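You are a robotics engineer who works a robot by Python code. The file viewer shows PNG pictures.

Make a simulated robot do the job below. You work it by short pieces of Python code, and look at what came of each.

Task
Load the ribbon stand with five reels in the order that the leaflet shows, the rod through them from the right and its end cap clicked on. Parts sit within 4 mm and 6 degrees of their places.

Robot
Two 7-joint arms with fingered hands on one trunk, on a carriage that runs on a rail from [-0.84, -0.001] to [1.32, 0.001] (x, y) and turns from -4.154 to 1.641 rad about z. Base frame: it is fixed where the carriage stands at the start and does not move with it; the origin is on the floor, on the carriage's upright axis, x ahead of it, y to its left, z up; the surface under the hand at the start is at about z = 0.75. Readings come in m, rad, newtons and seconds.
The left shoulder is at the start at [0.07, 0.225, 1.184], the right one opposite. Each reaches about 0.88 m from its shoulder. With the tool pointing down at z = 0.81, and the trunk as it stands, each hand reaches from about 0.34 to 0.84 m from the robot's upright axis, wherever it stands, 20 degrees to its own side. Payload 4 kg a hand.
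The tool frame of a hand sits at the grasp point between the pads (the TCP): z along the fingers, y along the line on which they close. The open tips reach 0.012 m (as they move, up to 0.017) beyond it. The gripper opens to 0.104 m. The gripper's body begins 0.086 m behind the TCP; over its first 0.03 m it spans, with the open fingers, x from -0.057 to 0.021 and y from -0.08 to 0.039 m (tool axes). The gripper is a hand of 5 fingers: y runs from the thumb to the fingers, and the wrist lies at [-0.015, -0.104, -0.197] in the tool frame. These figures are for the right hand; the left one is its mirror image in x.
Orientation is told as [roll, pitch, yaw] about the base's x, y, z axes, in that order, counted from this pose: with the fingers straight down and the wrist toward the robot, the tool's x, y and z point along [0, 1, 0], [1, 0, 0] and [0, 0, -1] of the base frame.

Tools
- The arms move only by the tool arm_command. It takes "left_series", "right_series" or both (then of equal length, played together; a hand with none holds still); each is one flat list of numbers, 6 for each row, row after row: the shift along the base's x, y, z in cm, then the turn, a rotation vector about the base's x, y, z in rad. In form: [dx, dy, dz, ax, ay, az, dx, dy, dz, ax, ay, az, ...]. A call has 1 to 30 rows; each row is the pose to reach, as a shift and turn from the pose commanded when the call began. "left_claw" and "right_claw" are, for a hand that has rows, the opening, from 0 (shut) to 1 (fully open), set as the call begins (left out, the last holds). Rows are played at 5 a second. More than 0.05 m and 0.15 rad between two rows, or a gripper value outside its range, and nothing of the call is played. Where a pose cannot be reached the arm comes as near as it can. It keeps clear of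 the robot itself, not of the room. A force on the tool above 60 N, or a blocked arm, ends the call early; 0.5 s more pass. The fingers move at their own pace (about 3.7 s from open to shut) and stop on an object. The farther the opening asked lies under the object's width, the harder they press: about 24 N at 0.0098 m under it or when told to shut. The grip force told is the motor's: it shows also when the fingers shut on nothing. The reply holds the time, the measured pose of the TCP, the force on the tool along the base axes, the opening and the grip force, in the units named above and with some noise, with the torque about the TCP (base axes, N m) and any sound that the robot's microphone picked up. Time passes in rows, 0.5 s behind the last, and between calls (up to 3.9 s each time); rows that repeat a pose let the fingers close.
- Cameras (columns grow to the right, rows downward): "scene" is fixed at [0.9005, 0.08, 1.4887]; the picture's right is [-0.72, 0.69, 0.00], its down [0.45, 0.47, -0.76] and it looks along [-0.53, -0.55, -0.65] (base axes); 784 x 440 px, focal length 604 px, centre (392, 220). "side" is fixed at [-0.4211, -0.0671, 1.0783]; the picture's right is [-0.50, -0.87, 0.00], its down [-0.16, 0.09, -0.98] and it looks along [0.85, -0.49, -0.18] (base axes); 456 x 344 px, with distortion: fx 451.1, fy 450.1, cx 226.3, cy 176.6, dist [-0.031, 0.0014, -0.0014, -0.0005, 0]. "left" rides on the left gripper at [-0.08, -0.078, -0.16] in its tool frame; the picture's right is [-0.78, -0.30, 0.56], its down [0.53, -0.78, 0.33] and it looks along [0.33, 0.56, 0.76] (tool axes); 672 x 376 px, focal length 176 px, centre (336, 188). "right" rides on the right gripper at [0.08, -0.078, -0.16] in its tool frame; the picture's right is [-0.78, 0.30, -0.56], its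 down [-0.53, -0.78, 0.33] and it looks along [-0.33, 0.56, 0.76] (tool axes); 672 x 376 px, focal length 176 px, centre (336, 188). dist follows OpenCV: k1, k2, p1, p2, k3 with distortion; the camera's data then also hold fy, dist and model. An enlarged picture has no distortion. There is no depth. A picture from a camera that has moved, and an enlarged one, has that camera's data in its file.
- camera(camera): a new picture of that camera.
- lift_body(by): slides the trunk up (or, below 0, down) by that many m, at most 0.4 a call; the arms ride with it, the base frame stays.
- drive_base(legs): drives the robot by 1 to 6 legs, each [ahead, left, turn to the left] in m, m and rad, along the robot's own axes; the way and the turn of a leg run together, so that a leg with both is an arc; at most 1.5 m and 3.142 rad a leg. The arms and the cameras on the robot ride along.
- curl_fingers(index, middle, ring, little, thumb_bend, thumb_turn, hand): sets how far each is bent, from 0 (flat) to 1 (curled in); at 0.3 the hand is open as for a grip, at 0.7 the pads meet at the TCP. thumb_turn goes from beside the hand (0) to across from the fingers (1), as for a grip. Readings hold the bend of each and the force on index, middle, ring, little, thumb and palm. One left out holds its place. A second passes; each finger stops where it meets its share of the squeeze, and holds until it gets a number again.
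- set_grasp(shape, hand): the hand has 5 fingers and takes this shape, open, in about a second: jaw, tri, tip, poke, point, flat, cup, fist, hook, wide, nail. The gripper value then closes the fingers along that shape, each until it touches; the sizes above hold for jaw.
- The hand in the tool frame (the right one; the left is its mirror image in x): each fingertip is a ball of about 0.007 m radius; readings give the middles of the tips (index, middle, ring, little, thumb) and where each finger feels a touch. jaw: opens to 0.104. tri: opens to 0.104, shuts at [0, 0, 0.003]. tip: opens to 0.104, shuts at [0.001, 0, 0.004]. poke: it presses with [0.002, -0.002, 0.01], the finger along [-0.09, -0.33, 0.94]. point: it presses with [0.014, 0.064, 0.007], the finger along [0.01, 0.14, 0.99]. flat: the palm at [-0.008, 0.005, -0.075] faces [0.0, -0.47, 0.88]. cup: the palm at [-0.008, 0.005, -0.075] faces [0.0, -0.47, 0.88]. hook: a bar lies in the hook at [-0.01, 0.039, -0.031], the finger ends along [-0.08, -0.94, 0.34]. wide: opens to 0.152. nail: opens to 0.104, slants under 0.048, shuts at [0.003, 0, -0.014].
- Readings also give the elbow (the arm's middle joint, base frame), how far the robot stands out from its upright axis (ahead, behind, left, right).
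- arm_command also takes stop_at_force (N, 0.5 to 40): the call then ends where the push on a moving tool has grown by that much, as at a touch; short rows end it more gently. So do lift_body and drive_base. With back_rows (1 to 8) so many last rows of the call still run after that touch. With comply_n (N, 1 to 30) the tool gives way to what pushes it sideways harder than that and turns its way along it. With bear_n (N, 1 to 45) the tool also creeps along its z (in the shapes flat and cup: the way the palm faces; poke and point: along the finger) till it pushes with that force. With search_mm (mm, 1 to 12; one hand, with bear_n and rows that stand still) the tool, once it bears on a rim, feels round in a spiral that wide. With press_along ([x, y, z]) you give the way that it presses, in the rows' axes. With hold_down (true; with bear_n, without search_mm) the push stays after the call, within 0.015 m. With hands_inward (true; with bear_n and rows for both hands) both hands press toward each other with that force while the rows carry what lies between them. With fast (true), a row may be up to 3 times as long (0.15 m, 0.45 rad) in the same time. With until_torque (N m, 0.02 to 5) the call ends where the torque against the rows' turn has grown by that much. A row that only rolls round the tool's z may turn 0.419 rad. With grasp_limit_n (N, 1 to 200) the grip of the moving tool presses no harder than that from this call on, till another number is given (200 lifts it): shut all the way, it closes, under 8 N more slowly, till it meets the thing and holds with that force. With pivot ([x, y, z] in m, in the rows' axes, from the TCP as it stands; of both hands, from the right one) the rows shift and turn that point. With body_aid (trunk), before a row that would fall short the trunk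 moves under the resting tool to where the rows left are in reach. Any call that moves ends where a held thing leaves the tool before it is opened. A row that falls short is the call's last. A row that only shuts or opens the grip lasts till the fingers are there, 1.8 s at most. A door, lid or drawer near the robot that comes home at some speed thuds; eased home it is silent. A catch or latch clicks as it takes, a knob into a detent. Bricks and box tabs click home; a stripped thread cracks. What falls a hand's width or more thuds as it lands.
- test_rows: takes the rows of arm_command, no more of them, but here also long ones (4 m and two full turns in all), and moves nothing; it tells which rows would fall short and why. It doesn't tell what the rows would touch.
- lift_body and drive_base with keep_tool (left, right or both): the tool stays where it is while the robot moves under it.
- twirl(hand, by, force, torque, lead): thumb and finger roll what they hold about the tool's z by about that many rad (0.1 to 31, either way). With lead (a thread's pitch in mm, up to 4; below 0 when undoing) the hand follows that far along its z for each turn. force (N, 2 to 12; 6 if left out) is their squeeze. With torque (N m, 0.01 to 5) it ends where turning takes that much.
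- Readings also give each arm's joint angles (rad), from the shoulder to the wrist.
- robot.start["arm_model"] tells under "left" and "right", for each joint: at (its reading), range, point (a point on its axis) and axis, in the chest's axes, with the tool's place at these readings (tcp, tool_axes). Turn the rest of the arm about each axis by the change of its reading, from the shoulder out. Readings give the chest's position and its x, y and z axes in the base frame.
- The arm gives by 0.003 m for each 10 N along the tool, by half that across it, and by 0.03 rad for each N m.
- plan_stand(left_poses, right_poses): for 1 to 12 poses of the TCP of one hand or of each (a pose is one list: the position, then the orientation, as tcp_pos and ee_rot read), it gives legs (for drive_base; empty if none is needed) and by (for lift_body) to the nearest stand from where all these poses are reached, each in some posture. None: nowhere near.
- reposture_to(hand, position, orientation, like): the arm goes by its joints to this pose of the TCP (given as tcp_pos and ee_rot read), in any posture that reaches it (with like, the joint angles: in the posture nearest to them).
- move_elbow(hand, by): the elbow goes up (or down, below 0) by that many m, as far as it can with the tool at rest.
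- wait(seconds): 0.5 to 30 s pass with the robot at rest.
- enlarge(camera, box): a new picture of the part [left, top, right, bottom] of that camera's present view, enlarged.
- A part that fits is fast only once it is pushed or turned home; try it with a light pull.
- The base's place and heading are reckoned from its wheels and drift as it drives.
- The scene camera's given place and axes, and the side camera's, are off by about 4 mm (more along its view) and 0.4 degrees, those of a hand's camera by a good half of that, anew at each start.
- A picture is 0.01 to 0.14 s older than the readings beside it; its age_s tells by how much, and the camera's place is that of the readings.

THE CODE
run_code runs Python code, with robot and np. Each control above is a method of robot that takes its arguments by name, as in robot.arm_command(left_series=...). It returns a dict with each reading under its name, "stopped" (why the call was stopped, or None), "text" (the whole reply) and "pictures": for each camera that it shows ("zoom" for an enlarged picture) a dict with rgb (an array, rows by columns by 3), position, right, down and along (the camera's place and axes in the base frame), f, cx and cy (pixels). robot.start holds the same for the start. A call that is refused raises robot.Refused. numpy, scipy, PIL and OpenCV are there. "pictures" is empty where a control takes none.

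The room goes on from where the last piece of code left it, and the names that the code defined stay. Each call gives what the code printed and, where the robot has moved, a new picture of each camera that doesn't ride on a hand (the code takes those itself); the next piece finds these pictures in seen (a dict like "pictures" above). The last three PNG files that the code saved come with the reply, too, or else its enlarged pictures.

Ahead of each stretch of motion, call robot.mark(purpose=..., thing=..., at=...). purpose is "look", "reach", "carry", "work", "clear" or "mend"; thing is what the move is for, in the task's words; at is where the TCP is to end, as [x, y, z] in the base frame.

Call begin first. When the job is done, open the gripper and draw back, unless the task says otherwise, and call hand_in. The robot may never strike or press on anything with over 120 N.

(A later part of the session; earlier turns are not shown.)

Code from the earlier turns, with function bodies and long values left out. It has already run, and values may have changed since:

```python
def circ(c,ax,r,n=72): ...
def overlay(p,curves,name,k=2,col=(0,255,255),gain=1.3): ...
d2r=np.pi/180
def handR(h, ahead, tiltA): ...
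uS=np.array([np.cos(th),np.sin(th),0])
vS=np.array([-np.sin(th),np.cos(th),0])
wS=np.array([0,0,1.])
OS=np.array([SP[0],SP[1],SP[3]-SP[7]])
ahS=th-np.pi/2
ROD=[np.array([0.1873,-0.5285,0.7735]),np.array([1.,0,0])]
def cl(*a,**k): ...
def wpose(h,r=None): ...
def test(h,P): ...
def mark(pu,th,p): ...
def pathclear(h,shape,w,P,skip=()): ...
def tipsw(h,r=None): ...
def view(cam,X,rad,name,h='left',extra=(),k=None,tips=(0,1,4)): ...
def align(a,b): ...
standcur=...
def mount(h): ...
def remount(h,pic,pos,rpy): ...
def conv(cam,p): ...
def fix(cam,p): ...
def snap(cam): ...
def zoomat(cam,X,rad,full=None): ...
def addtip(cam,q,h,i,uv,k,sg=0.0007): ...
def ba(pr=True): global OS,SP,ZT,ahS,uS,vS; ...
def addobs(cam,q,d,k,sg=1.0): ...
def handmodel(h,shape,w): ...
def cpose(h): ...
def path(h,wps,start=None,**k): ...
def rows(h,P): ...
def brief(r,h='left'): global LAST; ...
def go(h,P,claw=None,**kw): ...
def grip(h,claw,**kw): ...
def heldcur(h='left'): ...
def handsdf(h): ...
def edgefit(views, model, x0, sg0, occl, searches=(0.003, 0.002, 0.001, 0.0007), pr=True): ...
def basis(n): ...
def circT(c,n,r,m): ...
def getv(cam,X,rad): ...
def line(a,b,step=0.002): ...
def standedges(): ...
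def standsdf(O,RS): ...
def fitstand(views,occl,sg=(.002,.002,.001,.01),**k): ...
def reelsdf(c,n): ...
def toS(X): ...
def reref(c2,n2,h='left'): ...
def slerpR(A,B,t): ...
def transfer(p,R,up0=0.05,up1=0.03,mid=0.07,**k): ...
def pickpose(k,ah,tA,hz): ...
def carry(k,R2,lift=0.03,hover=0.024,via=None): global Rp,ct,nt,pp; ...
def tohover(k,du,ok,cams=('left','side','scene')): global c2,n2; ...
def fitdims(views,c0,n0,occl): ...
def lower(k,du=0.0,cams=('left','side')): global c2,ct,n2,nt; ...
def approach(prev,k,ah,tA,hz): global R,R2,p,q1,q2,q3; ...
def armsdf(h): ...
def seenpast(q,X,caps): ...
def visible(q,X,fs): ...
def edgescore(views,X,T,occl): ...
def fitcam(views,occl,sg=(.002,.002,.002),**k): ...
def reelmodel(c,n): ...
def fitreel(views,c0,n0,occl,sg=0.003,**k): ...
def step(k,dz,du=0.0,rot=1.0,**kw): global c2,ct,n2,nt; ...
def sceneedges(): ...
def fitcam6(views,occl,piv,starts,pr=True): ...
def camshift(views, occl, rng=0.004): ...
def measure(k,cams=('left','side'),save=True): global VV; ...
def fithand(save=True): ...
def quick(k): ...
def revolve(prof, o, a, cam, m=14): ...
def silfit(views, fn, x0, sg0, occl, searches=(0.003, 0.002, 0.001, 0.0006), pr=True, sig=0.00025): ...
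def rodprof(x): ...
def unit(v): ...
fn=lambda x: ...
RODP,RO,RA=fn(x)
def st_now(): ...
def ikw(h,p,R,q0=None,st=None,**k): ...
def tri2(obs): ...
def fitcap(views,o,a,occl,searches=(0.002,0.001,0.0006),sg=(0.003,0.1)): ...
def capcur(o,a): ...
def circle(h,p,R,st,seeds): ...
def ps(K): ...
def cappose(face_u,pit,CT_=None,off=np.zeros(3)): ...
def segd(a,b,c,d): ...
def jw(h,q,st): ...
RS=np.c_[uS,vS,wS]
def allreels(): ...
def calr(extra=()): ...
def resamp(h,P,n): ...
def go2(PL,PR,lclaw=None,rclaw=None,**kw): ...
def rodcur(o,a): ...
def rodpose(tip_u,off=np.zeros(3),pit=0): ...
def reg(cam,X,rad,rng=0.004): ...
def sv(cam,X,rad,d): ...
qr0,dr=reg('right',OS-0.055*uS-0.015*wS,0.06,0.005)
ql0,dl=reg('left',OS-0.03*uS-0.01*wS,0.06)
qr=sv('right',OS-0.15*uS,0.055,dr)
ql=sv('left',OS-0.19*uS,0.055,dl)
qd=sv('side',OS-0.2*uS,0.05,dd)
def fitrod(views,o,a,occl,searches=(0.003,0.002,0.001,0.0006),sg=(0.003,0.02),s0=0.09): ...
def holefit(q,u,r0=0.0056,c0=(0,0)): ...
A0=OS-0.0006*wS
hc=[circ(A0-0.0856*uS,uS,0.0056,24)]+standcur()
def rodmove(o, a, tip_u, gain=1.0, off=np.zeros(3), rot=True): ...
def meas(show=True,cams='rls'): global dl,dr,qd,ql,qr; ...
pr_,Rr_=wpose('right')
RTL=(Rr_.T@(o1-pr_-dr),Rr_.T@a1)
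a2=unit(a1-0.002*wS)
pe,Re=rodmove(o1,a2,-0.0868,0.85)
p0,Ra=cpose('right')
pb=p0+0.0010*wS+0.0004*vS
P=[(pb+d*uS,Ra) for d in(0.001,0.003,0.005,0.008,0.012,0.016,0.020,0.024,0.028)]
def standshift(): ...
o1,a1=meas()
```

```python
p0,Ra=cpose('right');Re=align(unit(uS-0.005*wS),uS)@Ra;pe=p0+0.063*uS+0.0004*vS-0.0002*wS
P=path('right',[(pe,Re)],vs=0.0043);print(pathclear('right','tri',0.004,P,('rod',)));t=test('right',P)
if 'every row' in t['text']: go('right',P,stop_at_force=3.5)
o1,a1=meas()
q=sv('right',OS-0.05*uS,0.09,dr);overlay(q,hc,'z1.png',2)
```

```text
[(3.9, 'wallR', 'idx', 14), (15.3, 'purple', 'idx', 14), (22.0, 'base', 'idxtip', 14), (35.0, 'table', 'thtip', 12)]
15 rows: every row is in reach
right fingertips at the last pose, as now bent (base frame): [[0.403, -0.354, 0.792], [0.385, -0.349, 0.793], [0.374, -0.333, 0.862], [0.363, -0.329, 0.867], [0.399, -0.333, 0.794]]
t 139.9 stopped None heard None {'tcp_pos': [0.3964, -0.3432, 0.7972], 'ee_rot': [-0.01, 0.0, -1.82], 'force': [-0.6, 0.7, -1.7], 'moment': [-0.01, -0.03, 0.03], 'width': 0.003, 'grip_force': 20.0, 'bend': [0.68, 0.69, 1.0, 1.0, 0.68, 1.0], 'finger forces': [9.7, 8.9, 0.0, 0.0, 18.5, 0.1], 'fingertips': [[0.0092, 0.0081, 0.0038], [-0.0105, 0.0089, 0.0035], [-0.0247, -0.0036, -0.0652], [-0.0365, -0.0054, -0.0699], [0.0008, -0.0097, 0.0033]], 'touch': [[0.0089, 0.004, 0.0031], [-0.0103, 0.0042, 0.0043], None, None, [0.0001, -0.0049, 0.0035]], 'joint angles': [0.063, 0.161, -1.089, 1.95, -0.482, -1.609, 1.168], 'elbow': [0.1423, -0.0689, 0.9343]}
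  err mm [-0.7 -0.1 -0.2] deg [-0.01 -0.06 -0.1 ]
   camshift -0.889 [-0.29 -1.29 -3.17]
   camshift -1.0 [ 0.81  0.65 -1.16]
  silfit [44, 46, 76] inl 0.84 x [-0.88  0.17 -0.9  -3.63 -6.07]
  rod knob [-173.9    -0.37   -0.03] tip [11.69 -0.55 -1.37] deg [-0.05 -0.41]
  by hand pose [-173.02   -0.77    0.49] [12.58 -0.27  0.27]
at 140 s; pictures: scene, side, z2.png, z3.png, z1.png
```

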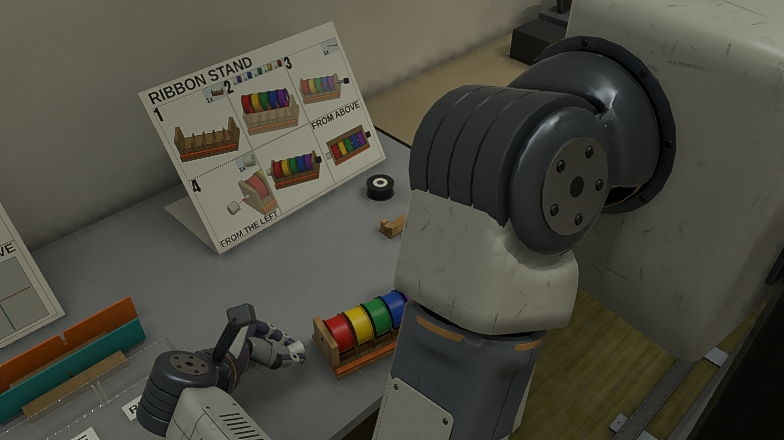

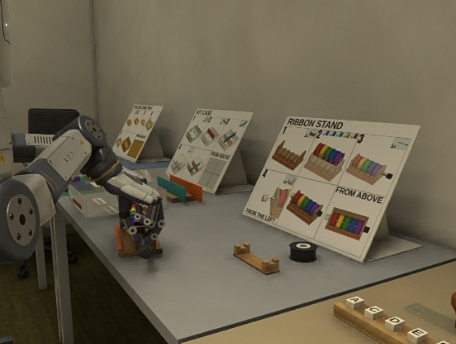

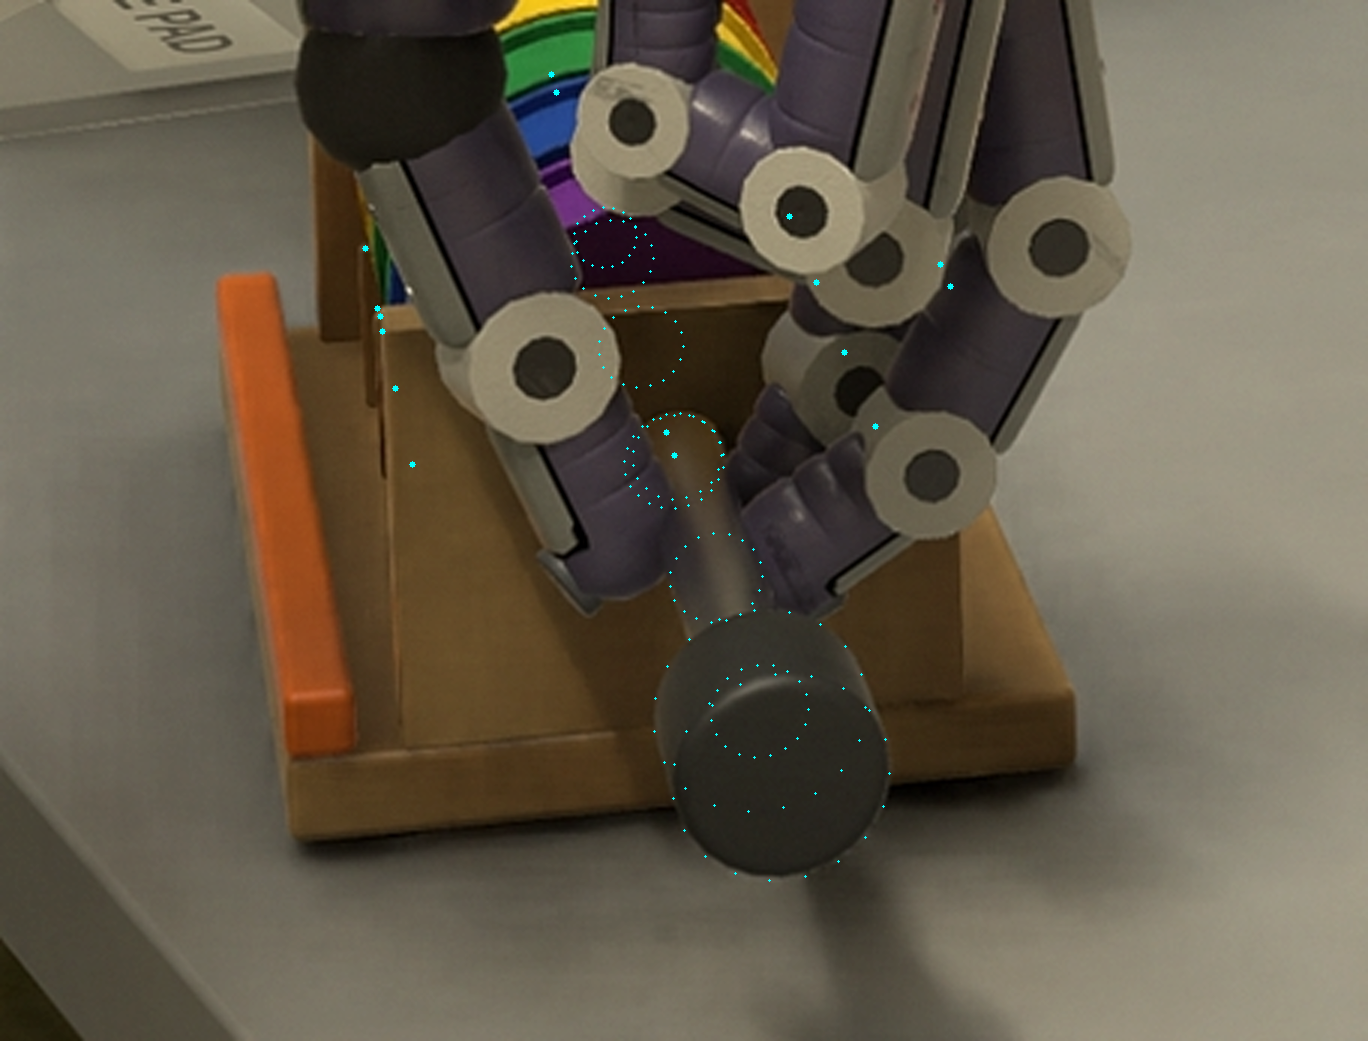

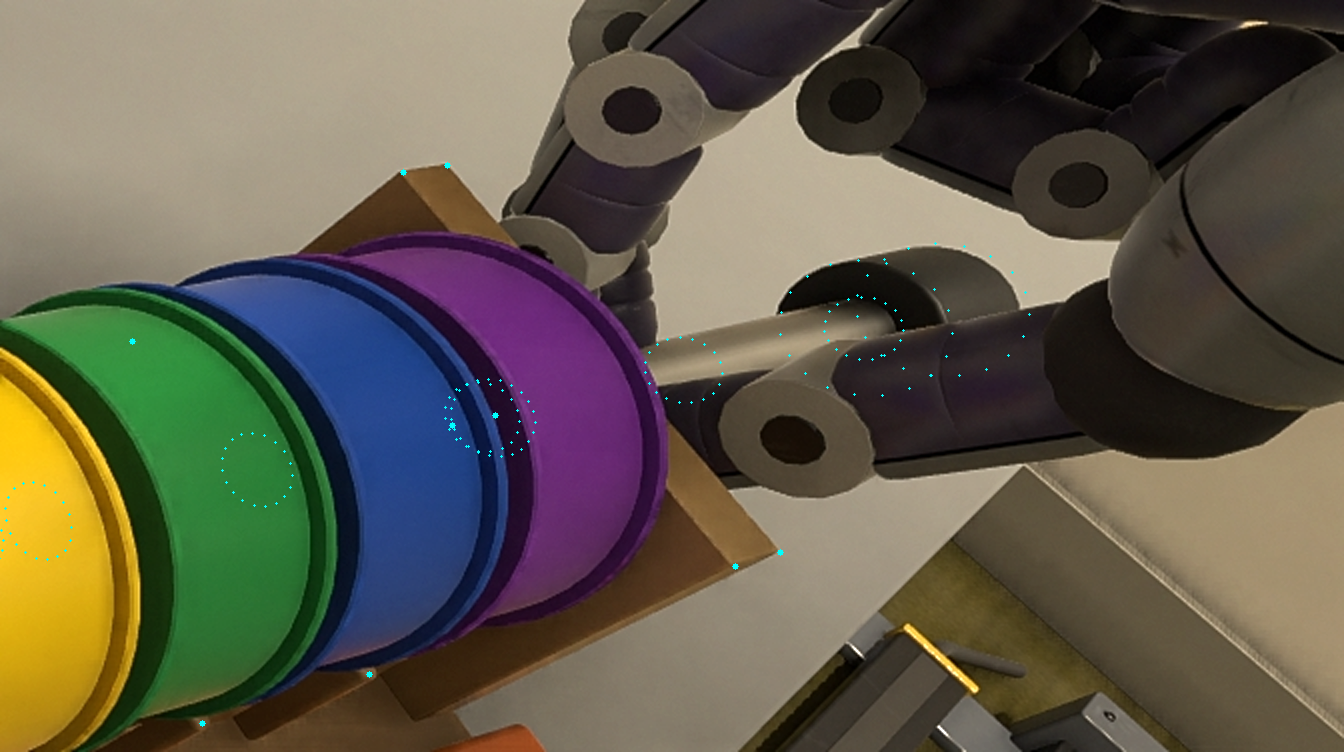

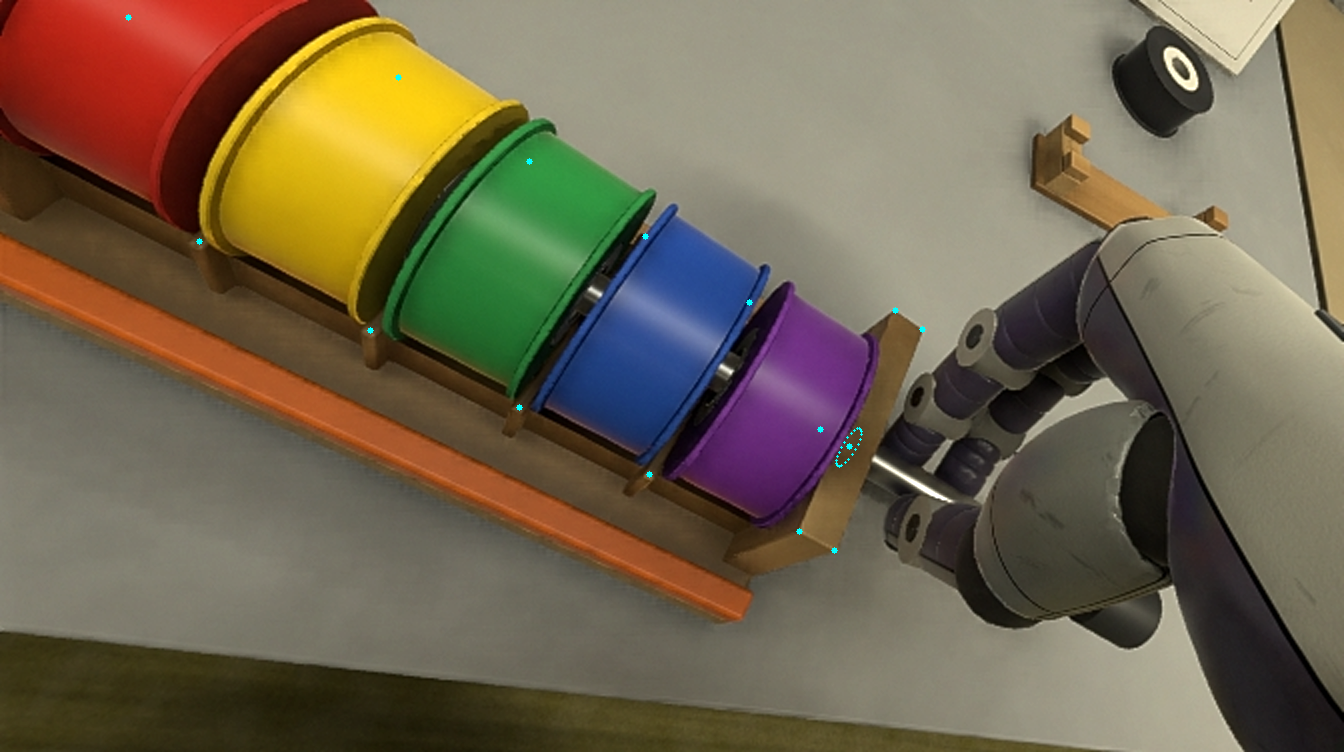

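```python
PH=50*d2r;Rk=handR('right',ahS,PH);IT=np.array([0.009,0.007,0.004])
pk_=A0-0.194*uS-0.0135*uS-0.001*wS-Rk@IT
mark('reach','rod',pk_);grip('right',0.24)
o1,a1=meas()
```

```text
t 141.2 stopped None heard None {'tcp_pos': [0.3964, -0.343, 0.7976], 'ee_rot': [-0.01, 0.0, -1.82], 'force': [-0.9, 0.3, -0.3], 'mean force': [0.01, 0.08, -0.19], 'moment': [-0.01, 0.02, 0.0], 'width': 0.0255, 'grip_force': 0.1, 'bend': [0.6, 0.6, 0.96, 0.97, 0.6, 1.0], 'finger forces': [0.0, 0.0, 0.1, 0.0, 0.0, 0.0], 'fingertips': [[0.0095, 0.0202, 0.0042], [-0.0094, 0.0198, 0.004], [-0.0251, -0.0063, -0.0571], [-0.0358, -0.0072, -0.0624], [0.0002, -0.0202, 0.0031]], 'joint angles': [0.063, 0.161, -1.089, 1.95, -0.482, -1.611, 1.168], 'elbow': [0.1412, -0.0726, 0.9292]}
  err mm [-0.7  0.1  0.2] deg [-0.01 -0.06 -0.1 ]
   camshift -0.819 [-0.52 -1.51 -3.4 ]
   camshift -0.994 [ 1.05  0.73 -0.91]
  silfit [20, 29, 63] inl 0.63 x [-1.43  1.28  0.93  5.59 16.32]
  rod knob [-174.26    0.57    1.01] tip [11.31  2.1   3.83] deg [0.47 0.87]
  by hand pose [-172.84   -0.36    1.12] [12.76  0.14  0.9 ]
at 141 s; pictures: scene, side, z1.png, z2.png, z3.png
```

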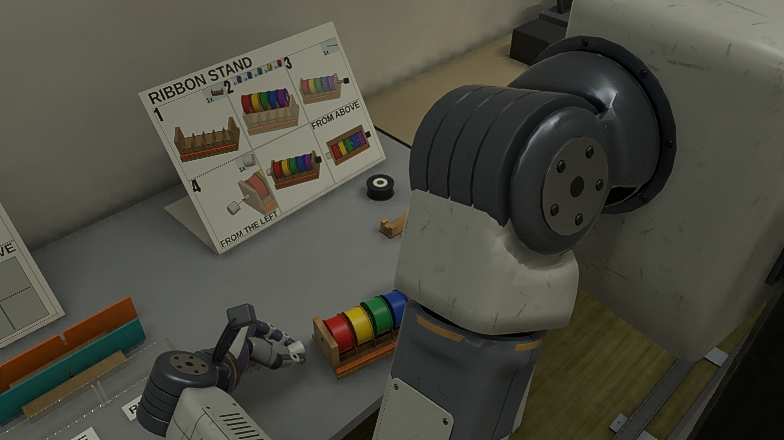

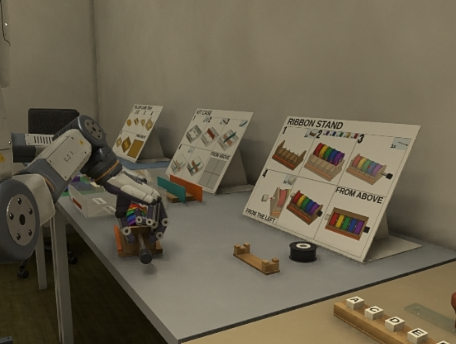

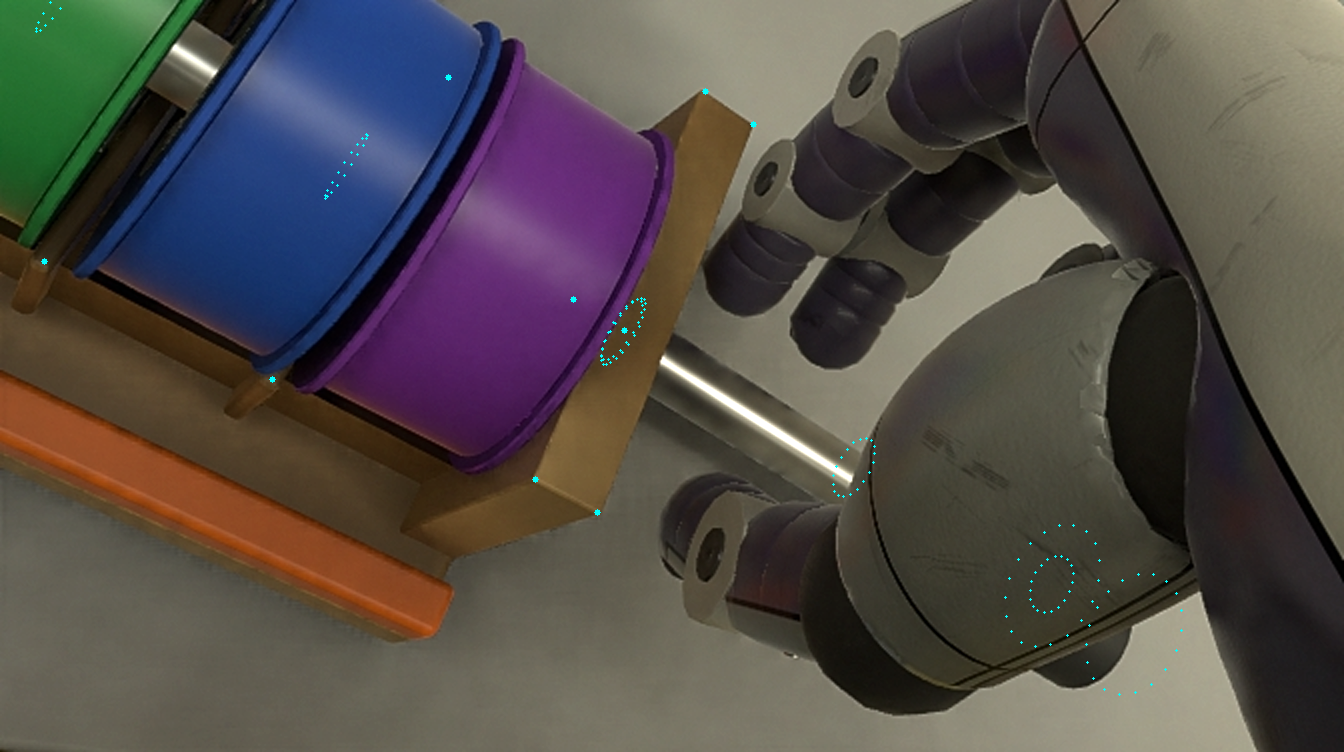

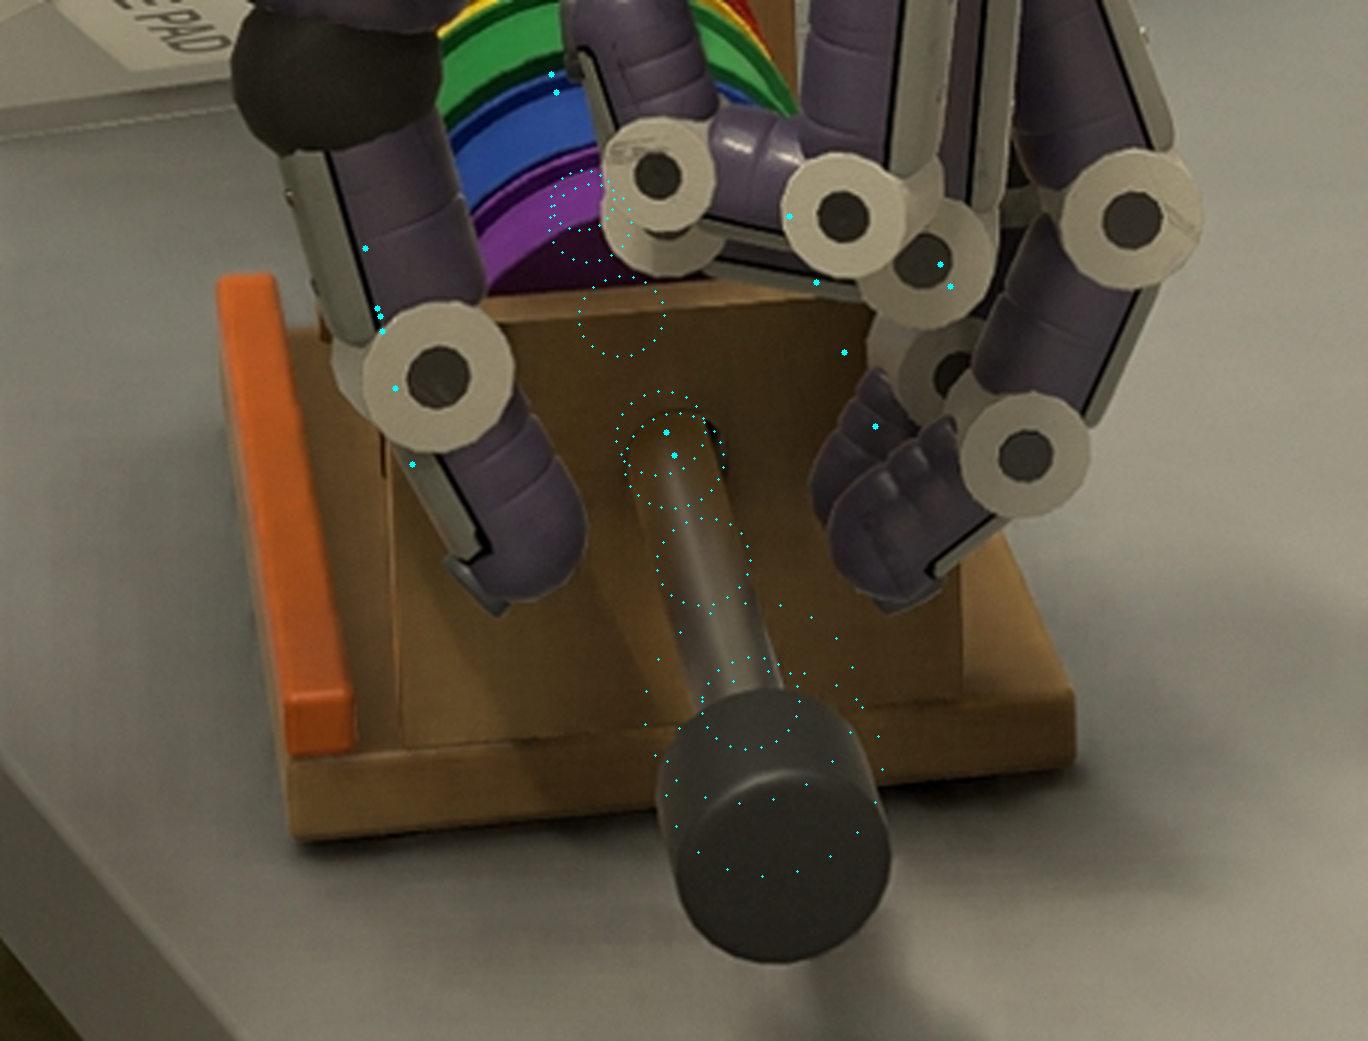

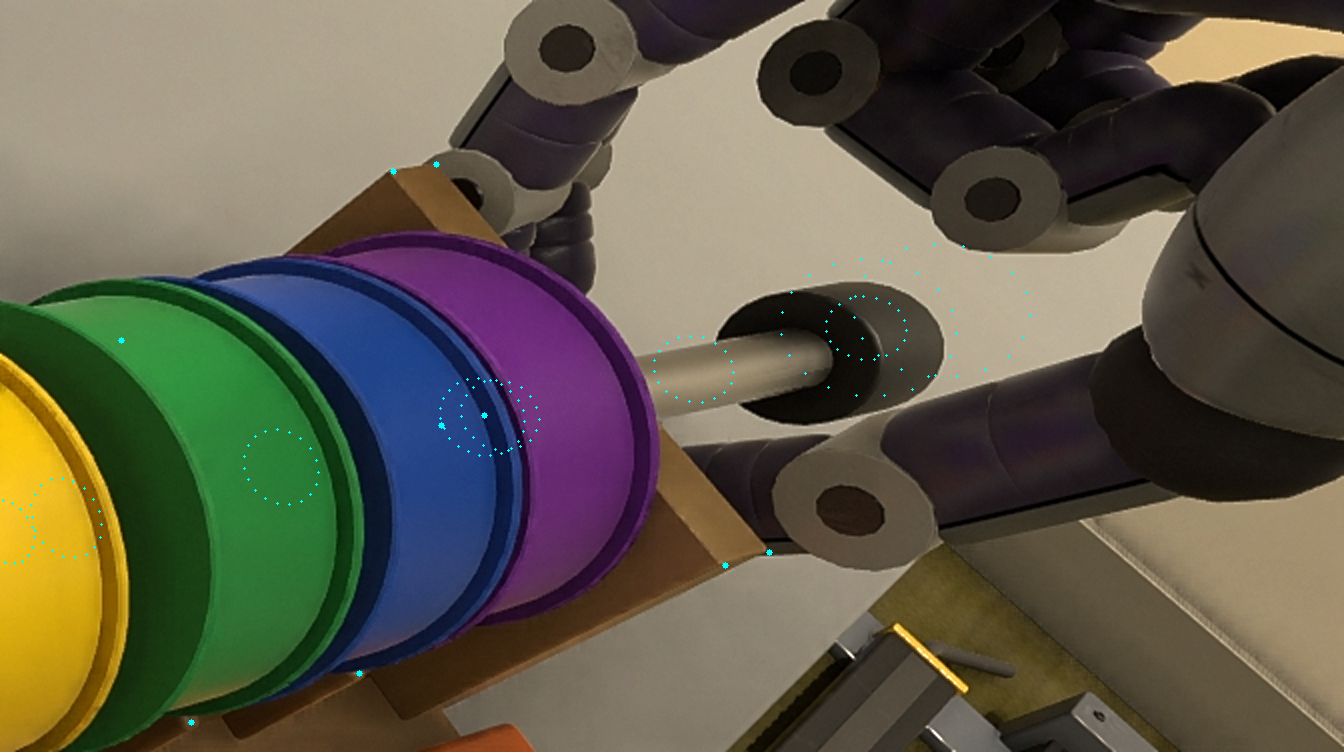

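```python
a_=unit(uS+0.085*wS);o_=A0-0.0856*uS-0.0006*wS-0.088*a_
qk=sv('right',o_+0.03*uS,0.05,dr)
o1,a1=fitrod([qk,ql,qd],o_,a_,allreels()+[handsdf('right'),standsdf(OS,RS)],sg=(0.003,0.02),s0=0.03)
overlay(qd,rodcur(o1,a1)+hc,'z2.png',3)
ROD[0],ROD[1]=o1.copy(),a1.copy();KC=o1-0.011*a1;print(RS.T@(KC-OS)*1000)
Rk=handR('right',ahS,3*d2r);PINR=np.array([0.0003,0.0005,0.0035]);pk_=KC-Rk@PINR
p0,Ra=cpose('right');P=path('right',[(p0-0.012*uS+0.012*wS,Ra),(p0-0.04*uS+0.021*wS,Rk),(pk_+0.030*wS,Rk)],vs=0.02)
print(pathclear('right','tri',0.0255,P),cl('right','tip',0.104,P[-1][0],Rk,None,(),3),cl('right','tip',0.034,pk_,Rk,None,(),3));t=test('right',P)
```

```text
silfit [32, 69, 94] inl 0.88 x [  0.74  -0.44  -0.96   2.37 -23.03]
  rod knob [-172.6    -0.51   -8.92] tip [12.65 -0.07  2.54] deg [0.14 3.54]
[-183.5757   -0.5334   -9.6023]
[(8.5, 'wallR', 'idx', 0), (9.7, 'rod', 'idxtip', 0), (20.9, 'purple', 'idx', 0), (28.6, 'base', 'idxtip', 0), (55.5, 'table', 'midtip', 2)] [(39.0, 'rod', 'mid'), (56.4, 'table', 'idxtip'), (90.8, 'wallR', 'idx')] [(5.9, 'rod', 'idxtip'), (26.2, 'table', 'thtip'), (83.7, 'wallR', 'idx')]
6 rows: every row is in reach
right fingertips at the last pose, as now bent (base frame): [[0.327, -0.346, 0.814], [0.31, -0.342, 0.813], [0.298, -0.311, 0.873], [0.287, -0.308, 0.879], [0.328, -0.305, 0.815]]
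at 141 s; pictures: scene, side, z2.png
```

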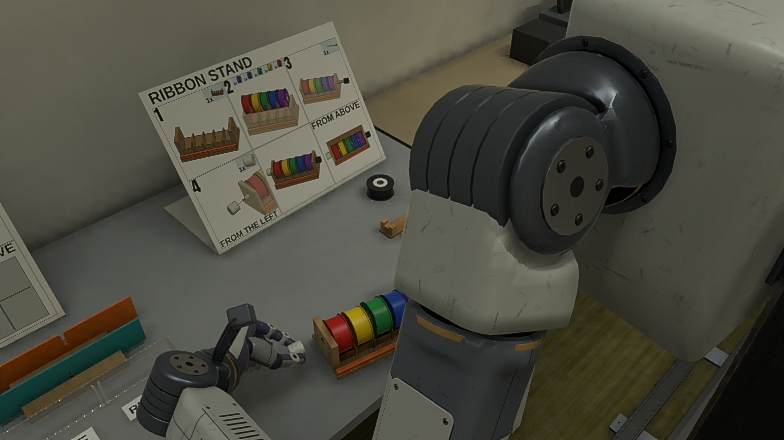

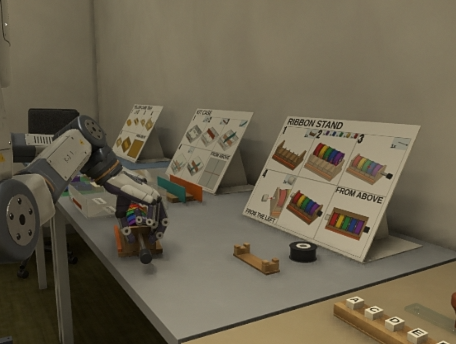

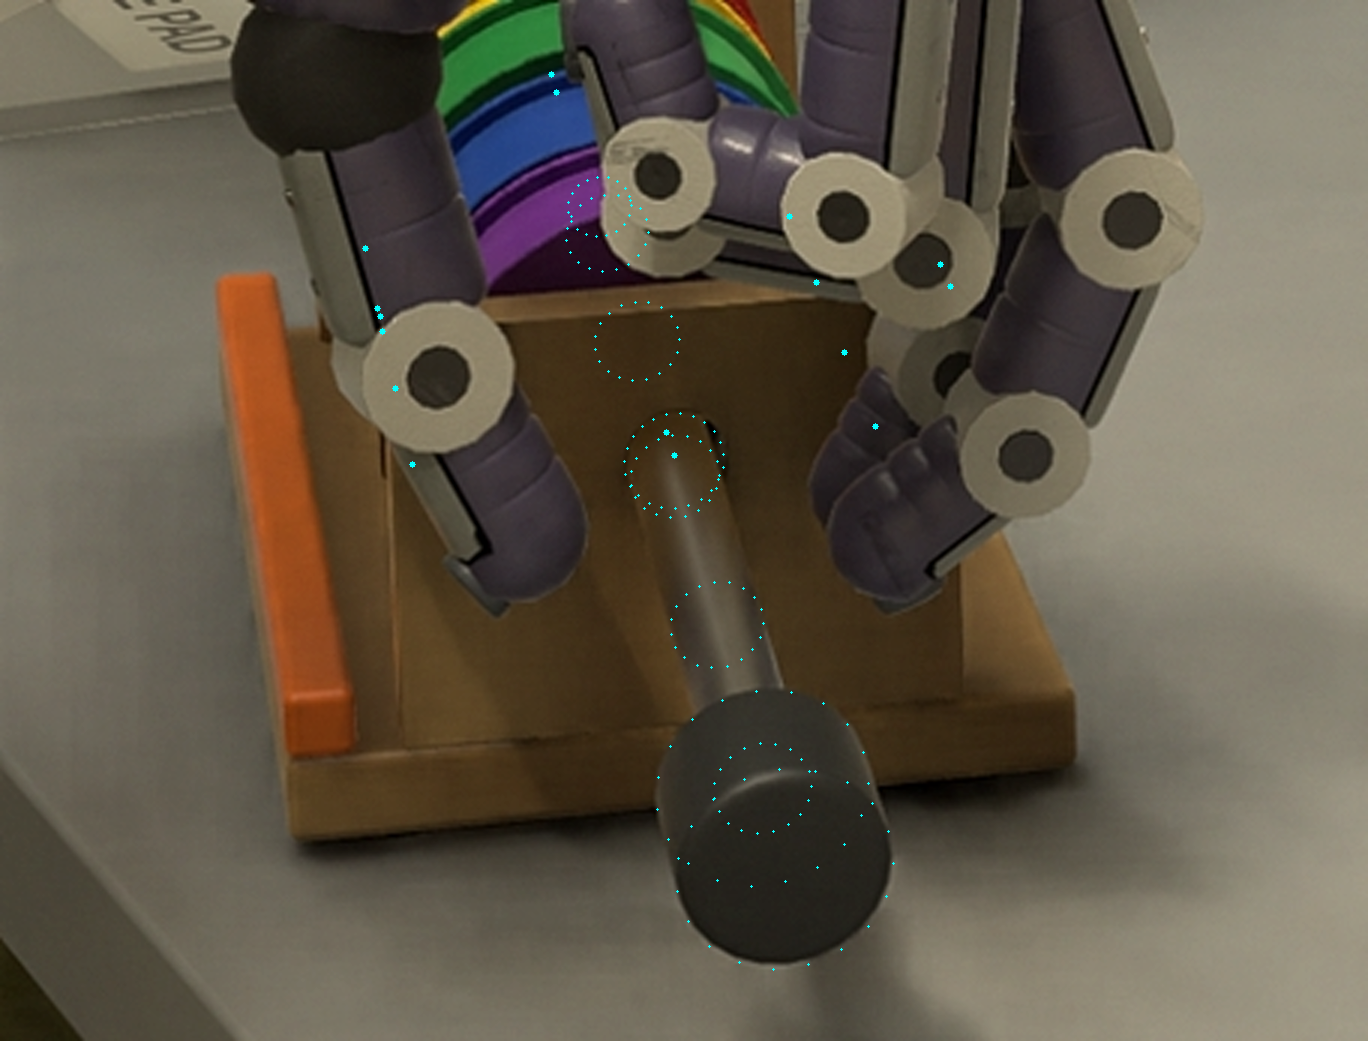

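```python
mark('reach','rod',pk_)
if 'every row' in t['text']:
    go('right',P);r=robot.set_grasp(shape='tip',hand='right');brief(r,'right')
    p0,Ra=cpose('right');pe=pk_-0.0012*wS
    go('right',path('right',[(pe,Rk)],vs=0.0027),claw=0.33,stop_at_force=3)
    qr0,dr=reg('right',OS-0.055*uS-0.015*wS,0.06,0.004)
    print(((tipsw('right')[[0,4]]-KC)@RS*1000).round(1),((tipsw('right')[[0,4]]+dr-KC)@RS*1000).round(1))
    qd=view('side',KC,0.03,'z1.png',h='right',extra=rodcur(o1,a1)[:2],tips=(0,4));qr=sv('right',KC,0.04,dr);overlay(qr,rodcur(o1,a1)[:3],'z2.png',2);ql=sv('left',KC,0.05,dl);overlay(ql,rodcur(o1,a1)[:3],'z3.png',2)
```

```text
t 143.0 stopped None heard None {'tcp_pos': [0.3239, -0.3258, 0.8177], 'ee_rot': [0.053, -0.001, -1.815], 'force': [1.0, 0.2, -0.6], 'moment': [0.01, 0.01, -0.01], 'width': 0.0255, 'grip_force': 0.1, 'bend': [0.6, 0.6, 0.95, 0.96, 0.6, 1.0], 'finger forces': [0.1, 0.0, 0.0, 0.1, 0.0, 0.0], 'fingertips': [[0.0095, 0.0202, 0.0042], [-0.0094, 0.0198, 0.004], [-0.0248, -0.0067, -0.0551], [-0.0368, -0.0079, -0.0615], [0.0002, -0.0202, 0.0031]], 'joint angles': [-0.014, 0.4, -0.99, 2.19, -0.374, -1.543, 1.166], 'elbow': [0.0672, -0.0378, 0.947]}
  err mm [ 0.3 -0.5 -0.8] deg [-0.06 -0.02 -0.32]
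t 143.9 stopped None heard None {'tcp_pos': [0.3237, -0.3262, 0.8178], 'ee_rot': [0.053, -0.001, -1.815], 'force': [0.2, 0.4, -0.5], 'moment': [0.01, 0.01, 0.04], 'width': 0.0974, 'grip_force': 0.1, 'bend': [0.31, 0.91, 0.95, 0.96, 0.31, 0.98], 'finger forces': [0.1, 0.0, 0.1, 0.1, 0.1, 0.1], 'fingertips': [[0.0001, 0.0583, 0.0017], [-0.0089, -0.0029, -0.0436], [-0.0248, -0.0067, -0.0551], [-0.0368, -0.0079, -0.0615], [0.0001, -0.0591, 0.0022]], 'joint angles': [-0.012, 0.4, -0.99, 2.19, -0.374, -1.545, 1.166], 'elbow': [0.0679, -0.0382, 0.9519]}
t 146.8 stopped None heard None {'tcp_pos': [0.3236, -0.3241, 0.7856], 'ee_rot': [0.05, 0.0, -1.815], 'force': [0.1, 0.4, 0.5], 'moment': [-0.02, 0.02, -0.02], 'width': 0.0318, 'grip_force': 0.0, 'bend': [0.56, 0.93, 0.95, 0.96, 0.57, 1.0], 'finger forces': [0.0, 0.1, 0.0, 0.1, 0.1, 0.1], 'fingertips': [[0.0005, 0.024, 0.0048], [-0.0087, -0.0031, -0.0467], [-0.0252, -0.0071, -0.0548], [-0.0368, -0.0079, -0.0615], [0.0004, -0.0252, 0.0027]], 'joint angles': [-0.037, 0.407, -0.995, 2.105, -0.398, -1.452, 1.208], 'elbow': [0.0658, -0.0267, 0.9489]}
  err mm [-0.1  1.2 -1.7] deg [ 0.03  0.13 -0.32]
   camshift -0.82 [-0.42 -0.64 -2.8 ]
[[ -0.2 -22.4  -4.2]
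 [ -0.1  26.8  -2.1]] [[  0.2 -21.7  -1.4]
 [  0.3  27.5   0.7]]
at 147 s; pictures: scene, side, z1.png, z2.png, z3.png
```

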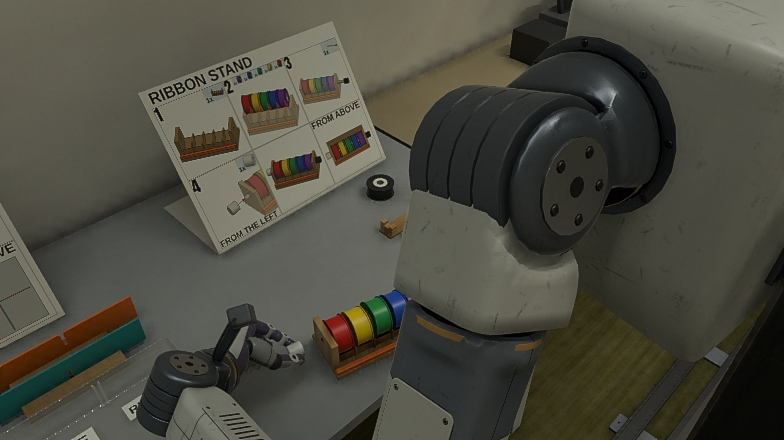

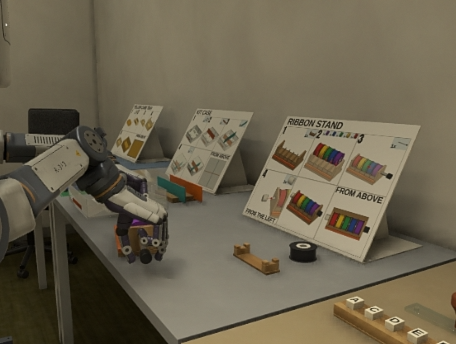

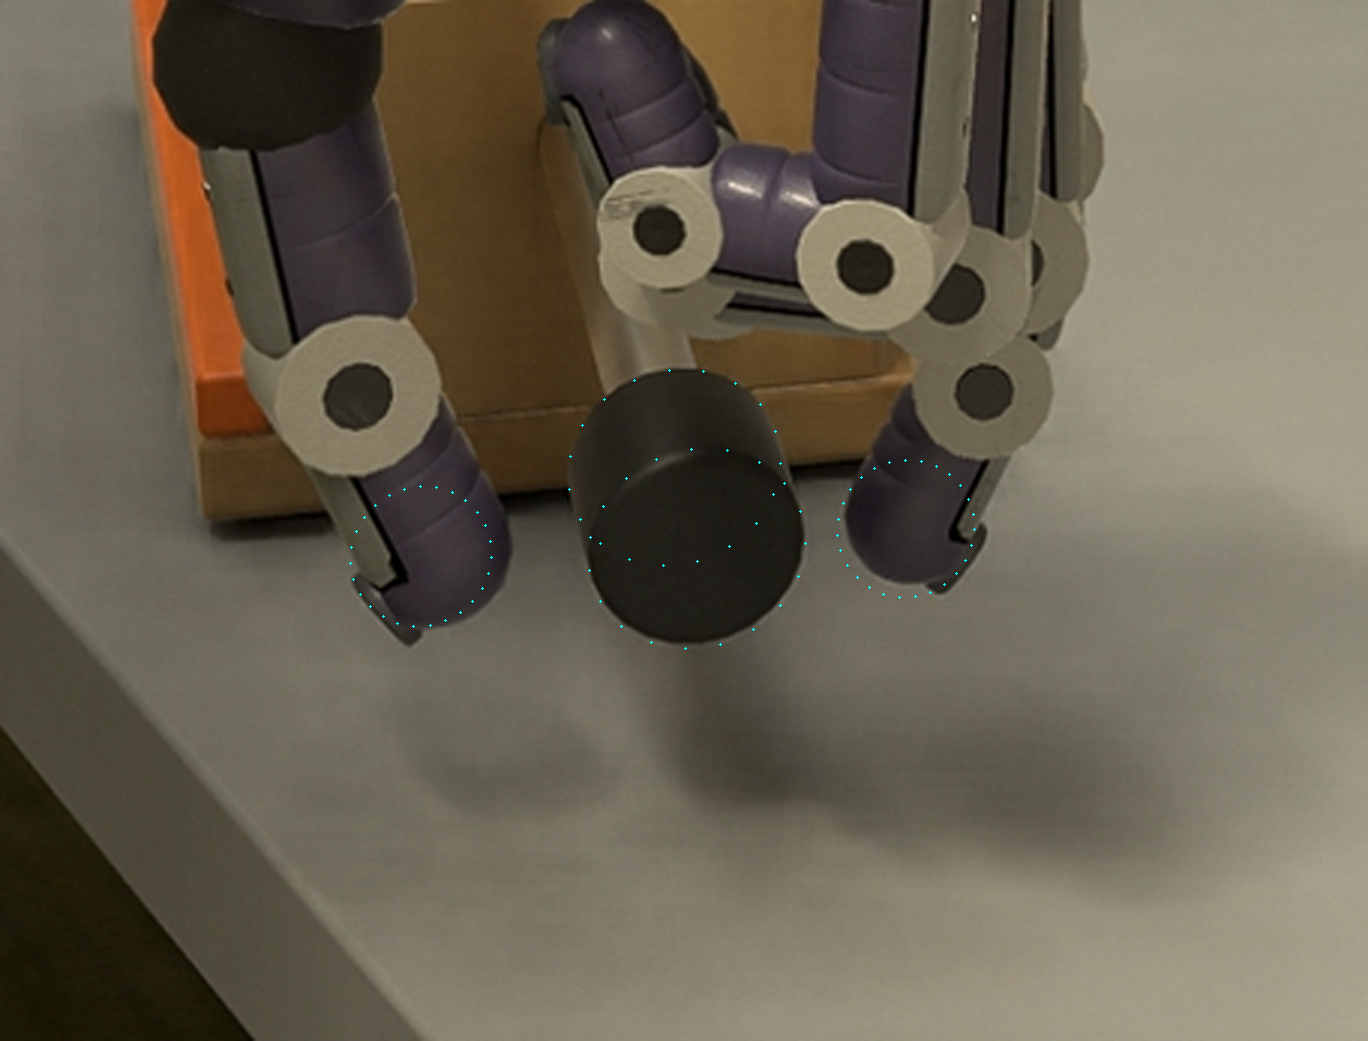

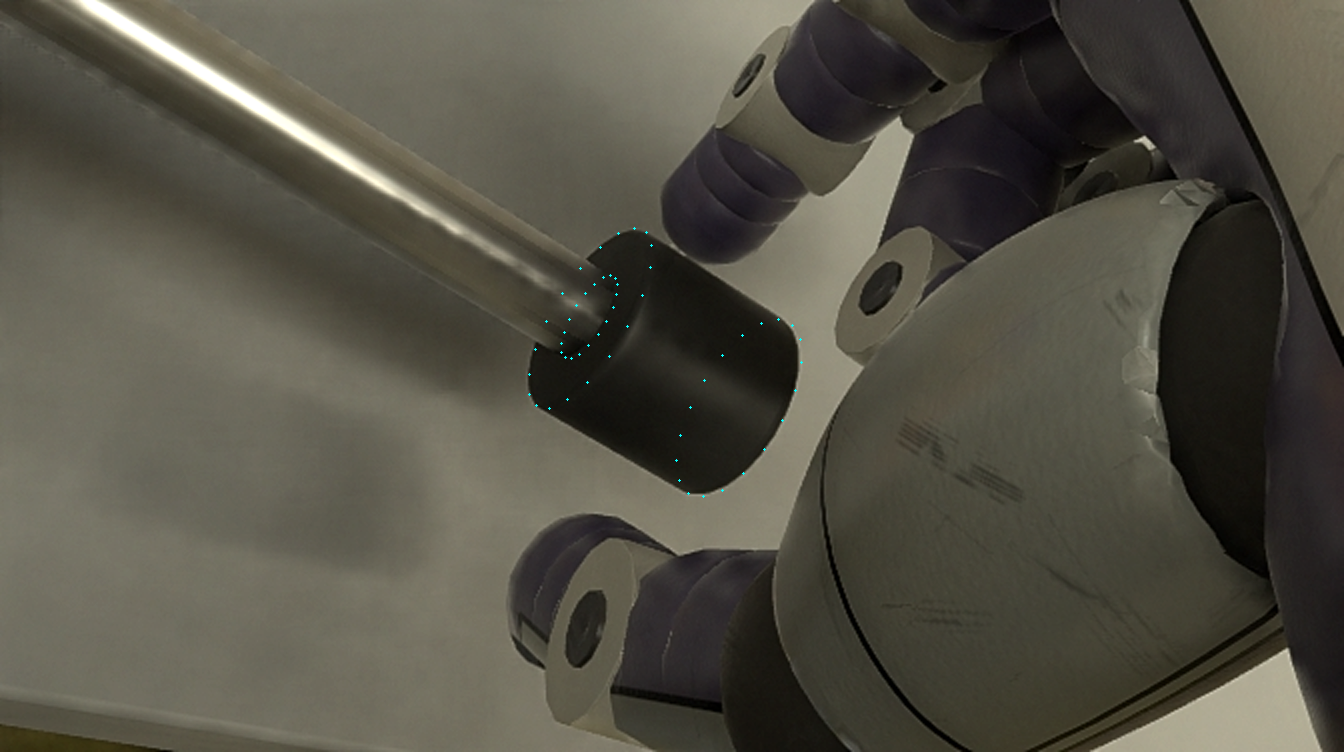

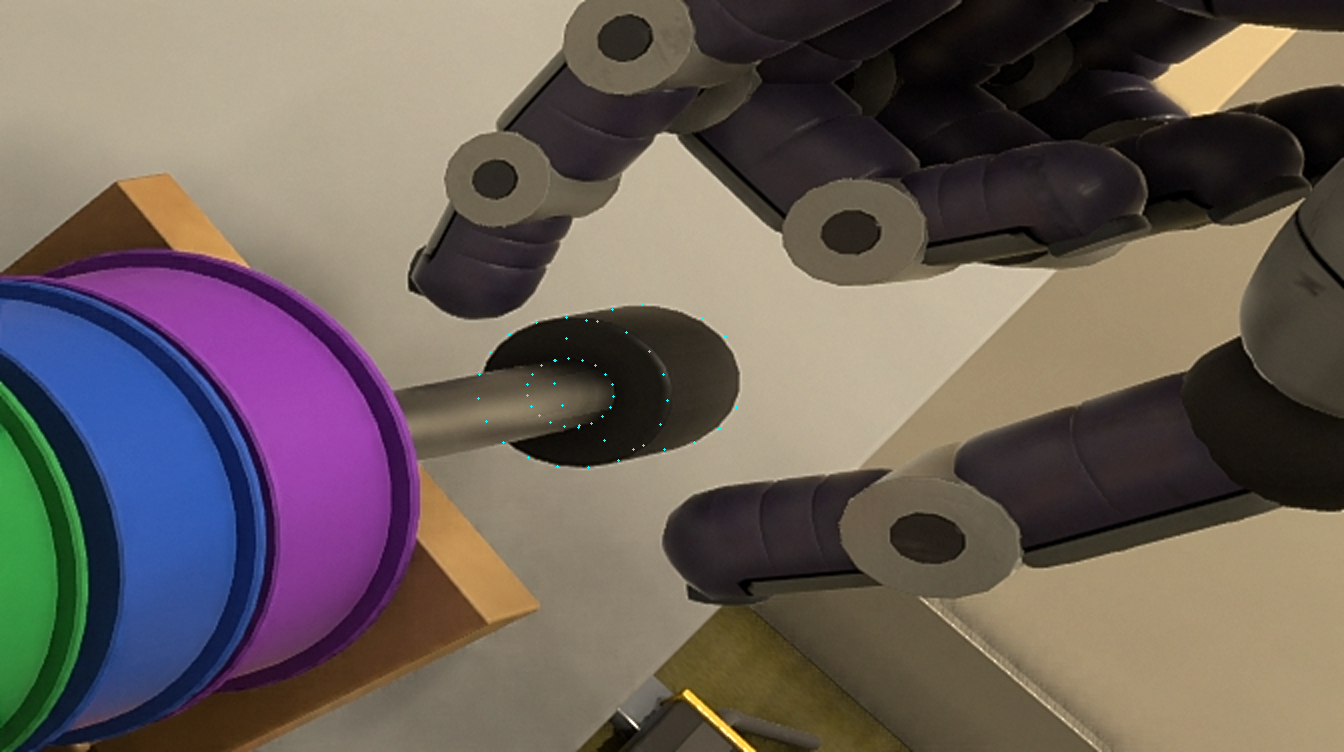

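```python
p0,Ra=cpose('right');pe=p0+0.0012*wS-0.0007*vS
go('right',[(pe,Ra)]*6,claw=0.0,grasp_limit_n=20)
def meas2(o,a,show=True):
    global dr,qr,ql,qd,dl
    qr0,dr=reg('right',OS-0.045*uS-0.015*wS,0.065,0.004);ql0,dl=reg('left',OS-0.03*uS-0.01*wS,0.06,0.002)
    qr=sv('right',o+0.01*uS,0.045,dr);ql=sv('left',o,0.055,dl);qd=getv('side',o,0.05)
    H=A0-0.081*uS
    def fn(x):
        oo=o+RS@x;return RODP,oo,(unit(H-oo) if (H-oo)@uS>0.04 else a)
    x=silfit([qr,ql,qd],fn,np.zeros(3),[0.003]*3,allreels()+[handsdf('right'),standsdf(OS,RS)]);o,a=fn(x)[1:]
    print('  knob face',(RS.T@(o-OS)*1000).round(2),'centre rel axis',(RS.T@(o-0.0105*a-A0)*1000).round(2))
    overlay(qd,rodcur(o,a)[:3]+hc,'z1.png',3);overlay(qr,rodcur(o,a)[:3]+hc,'z2.png',2);overlay(sv('right',OS-0.03*uS,0.08,dr),hc,'z3.png',2);return o,a
o1,a1=meas2(o1,a1)
```

```text
t 148.5 stopped None heard None {'tcp_pos': [0.3235, -0.3256, 0.7875], 'ee_rot': [0.053, -0.001, -1.816], 'force': [0.6, -0.2, 0.7], 'mean force': [0.18, 0.2, -0.04], 'moment': [-0.01, 0.01, -0.02], 'width': 0.0166, 'grip_force': 19.9, 'bend': [0.64, 0.97, 0.99, 1.0, 0.63, 1.0], 'finger forces': [18.4, 0.0, 0.0, 0.0, 18.5, 0.0], 'fingertips': [[0.0002, 0.014, 0.005], [-0.0084, -0.0034, -0.0535], [-0.0252, -0.0073, -0.0624], [-0.0358, -0.0075, -0.0675], [0.0005, -0.0157, 0.0024]], 'touch': [[-0.0004, 0.0098, 0.0039], None, None, None, [0.0, -0.0109, 0.0033]], 'joint angles': [-0.037, 0.407, -0.993, 2.108, -0.394, -1.452, 1.204], 'elbow': [0.0638, -0.0283, 0.949]}
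  err mm [ 0.   0.4 -1. ] deg [-0.06 -0.02 -0.38]
   camshift -0.846 [ 0.02 -1.44 -1.11]
   camshift -0.964 [ 0.67  0.59 -1.31]
  silfit [75, 66, 67] inl 0.84 x [0.58 0.61 0.59]
  knob face [-172.02    0.11   -8.33] centre rel axis [-182.48    0.12   -8.62]
at 149 s; pictures: scene, side, z1.png, z2.png, z3.png
```

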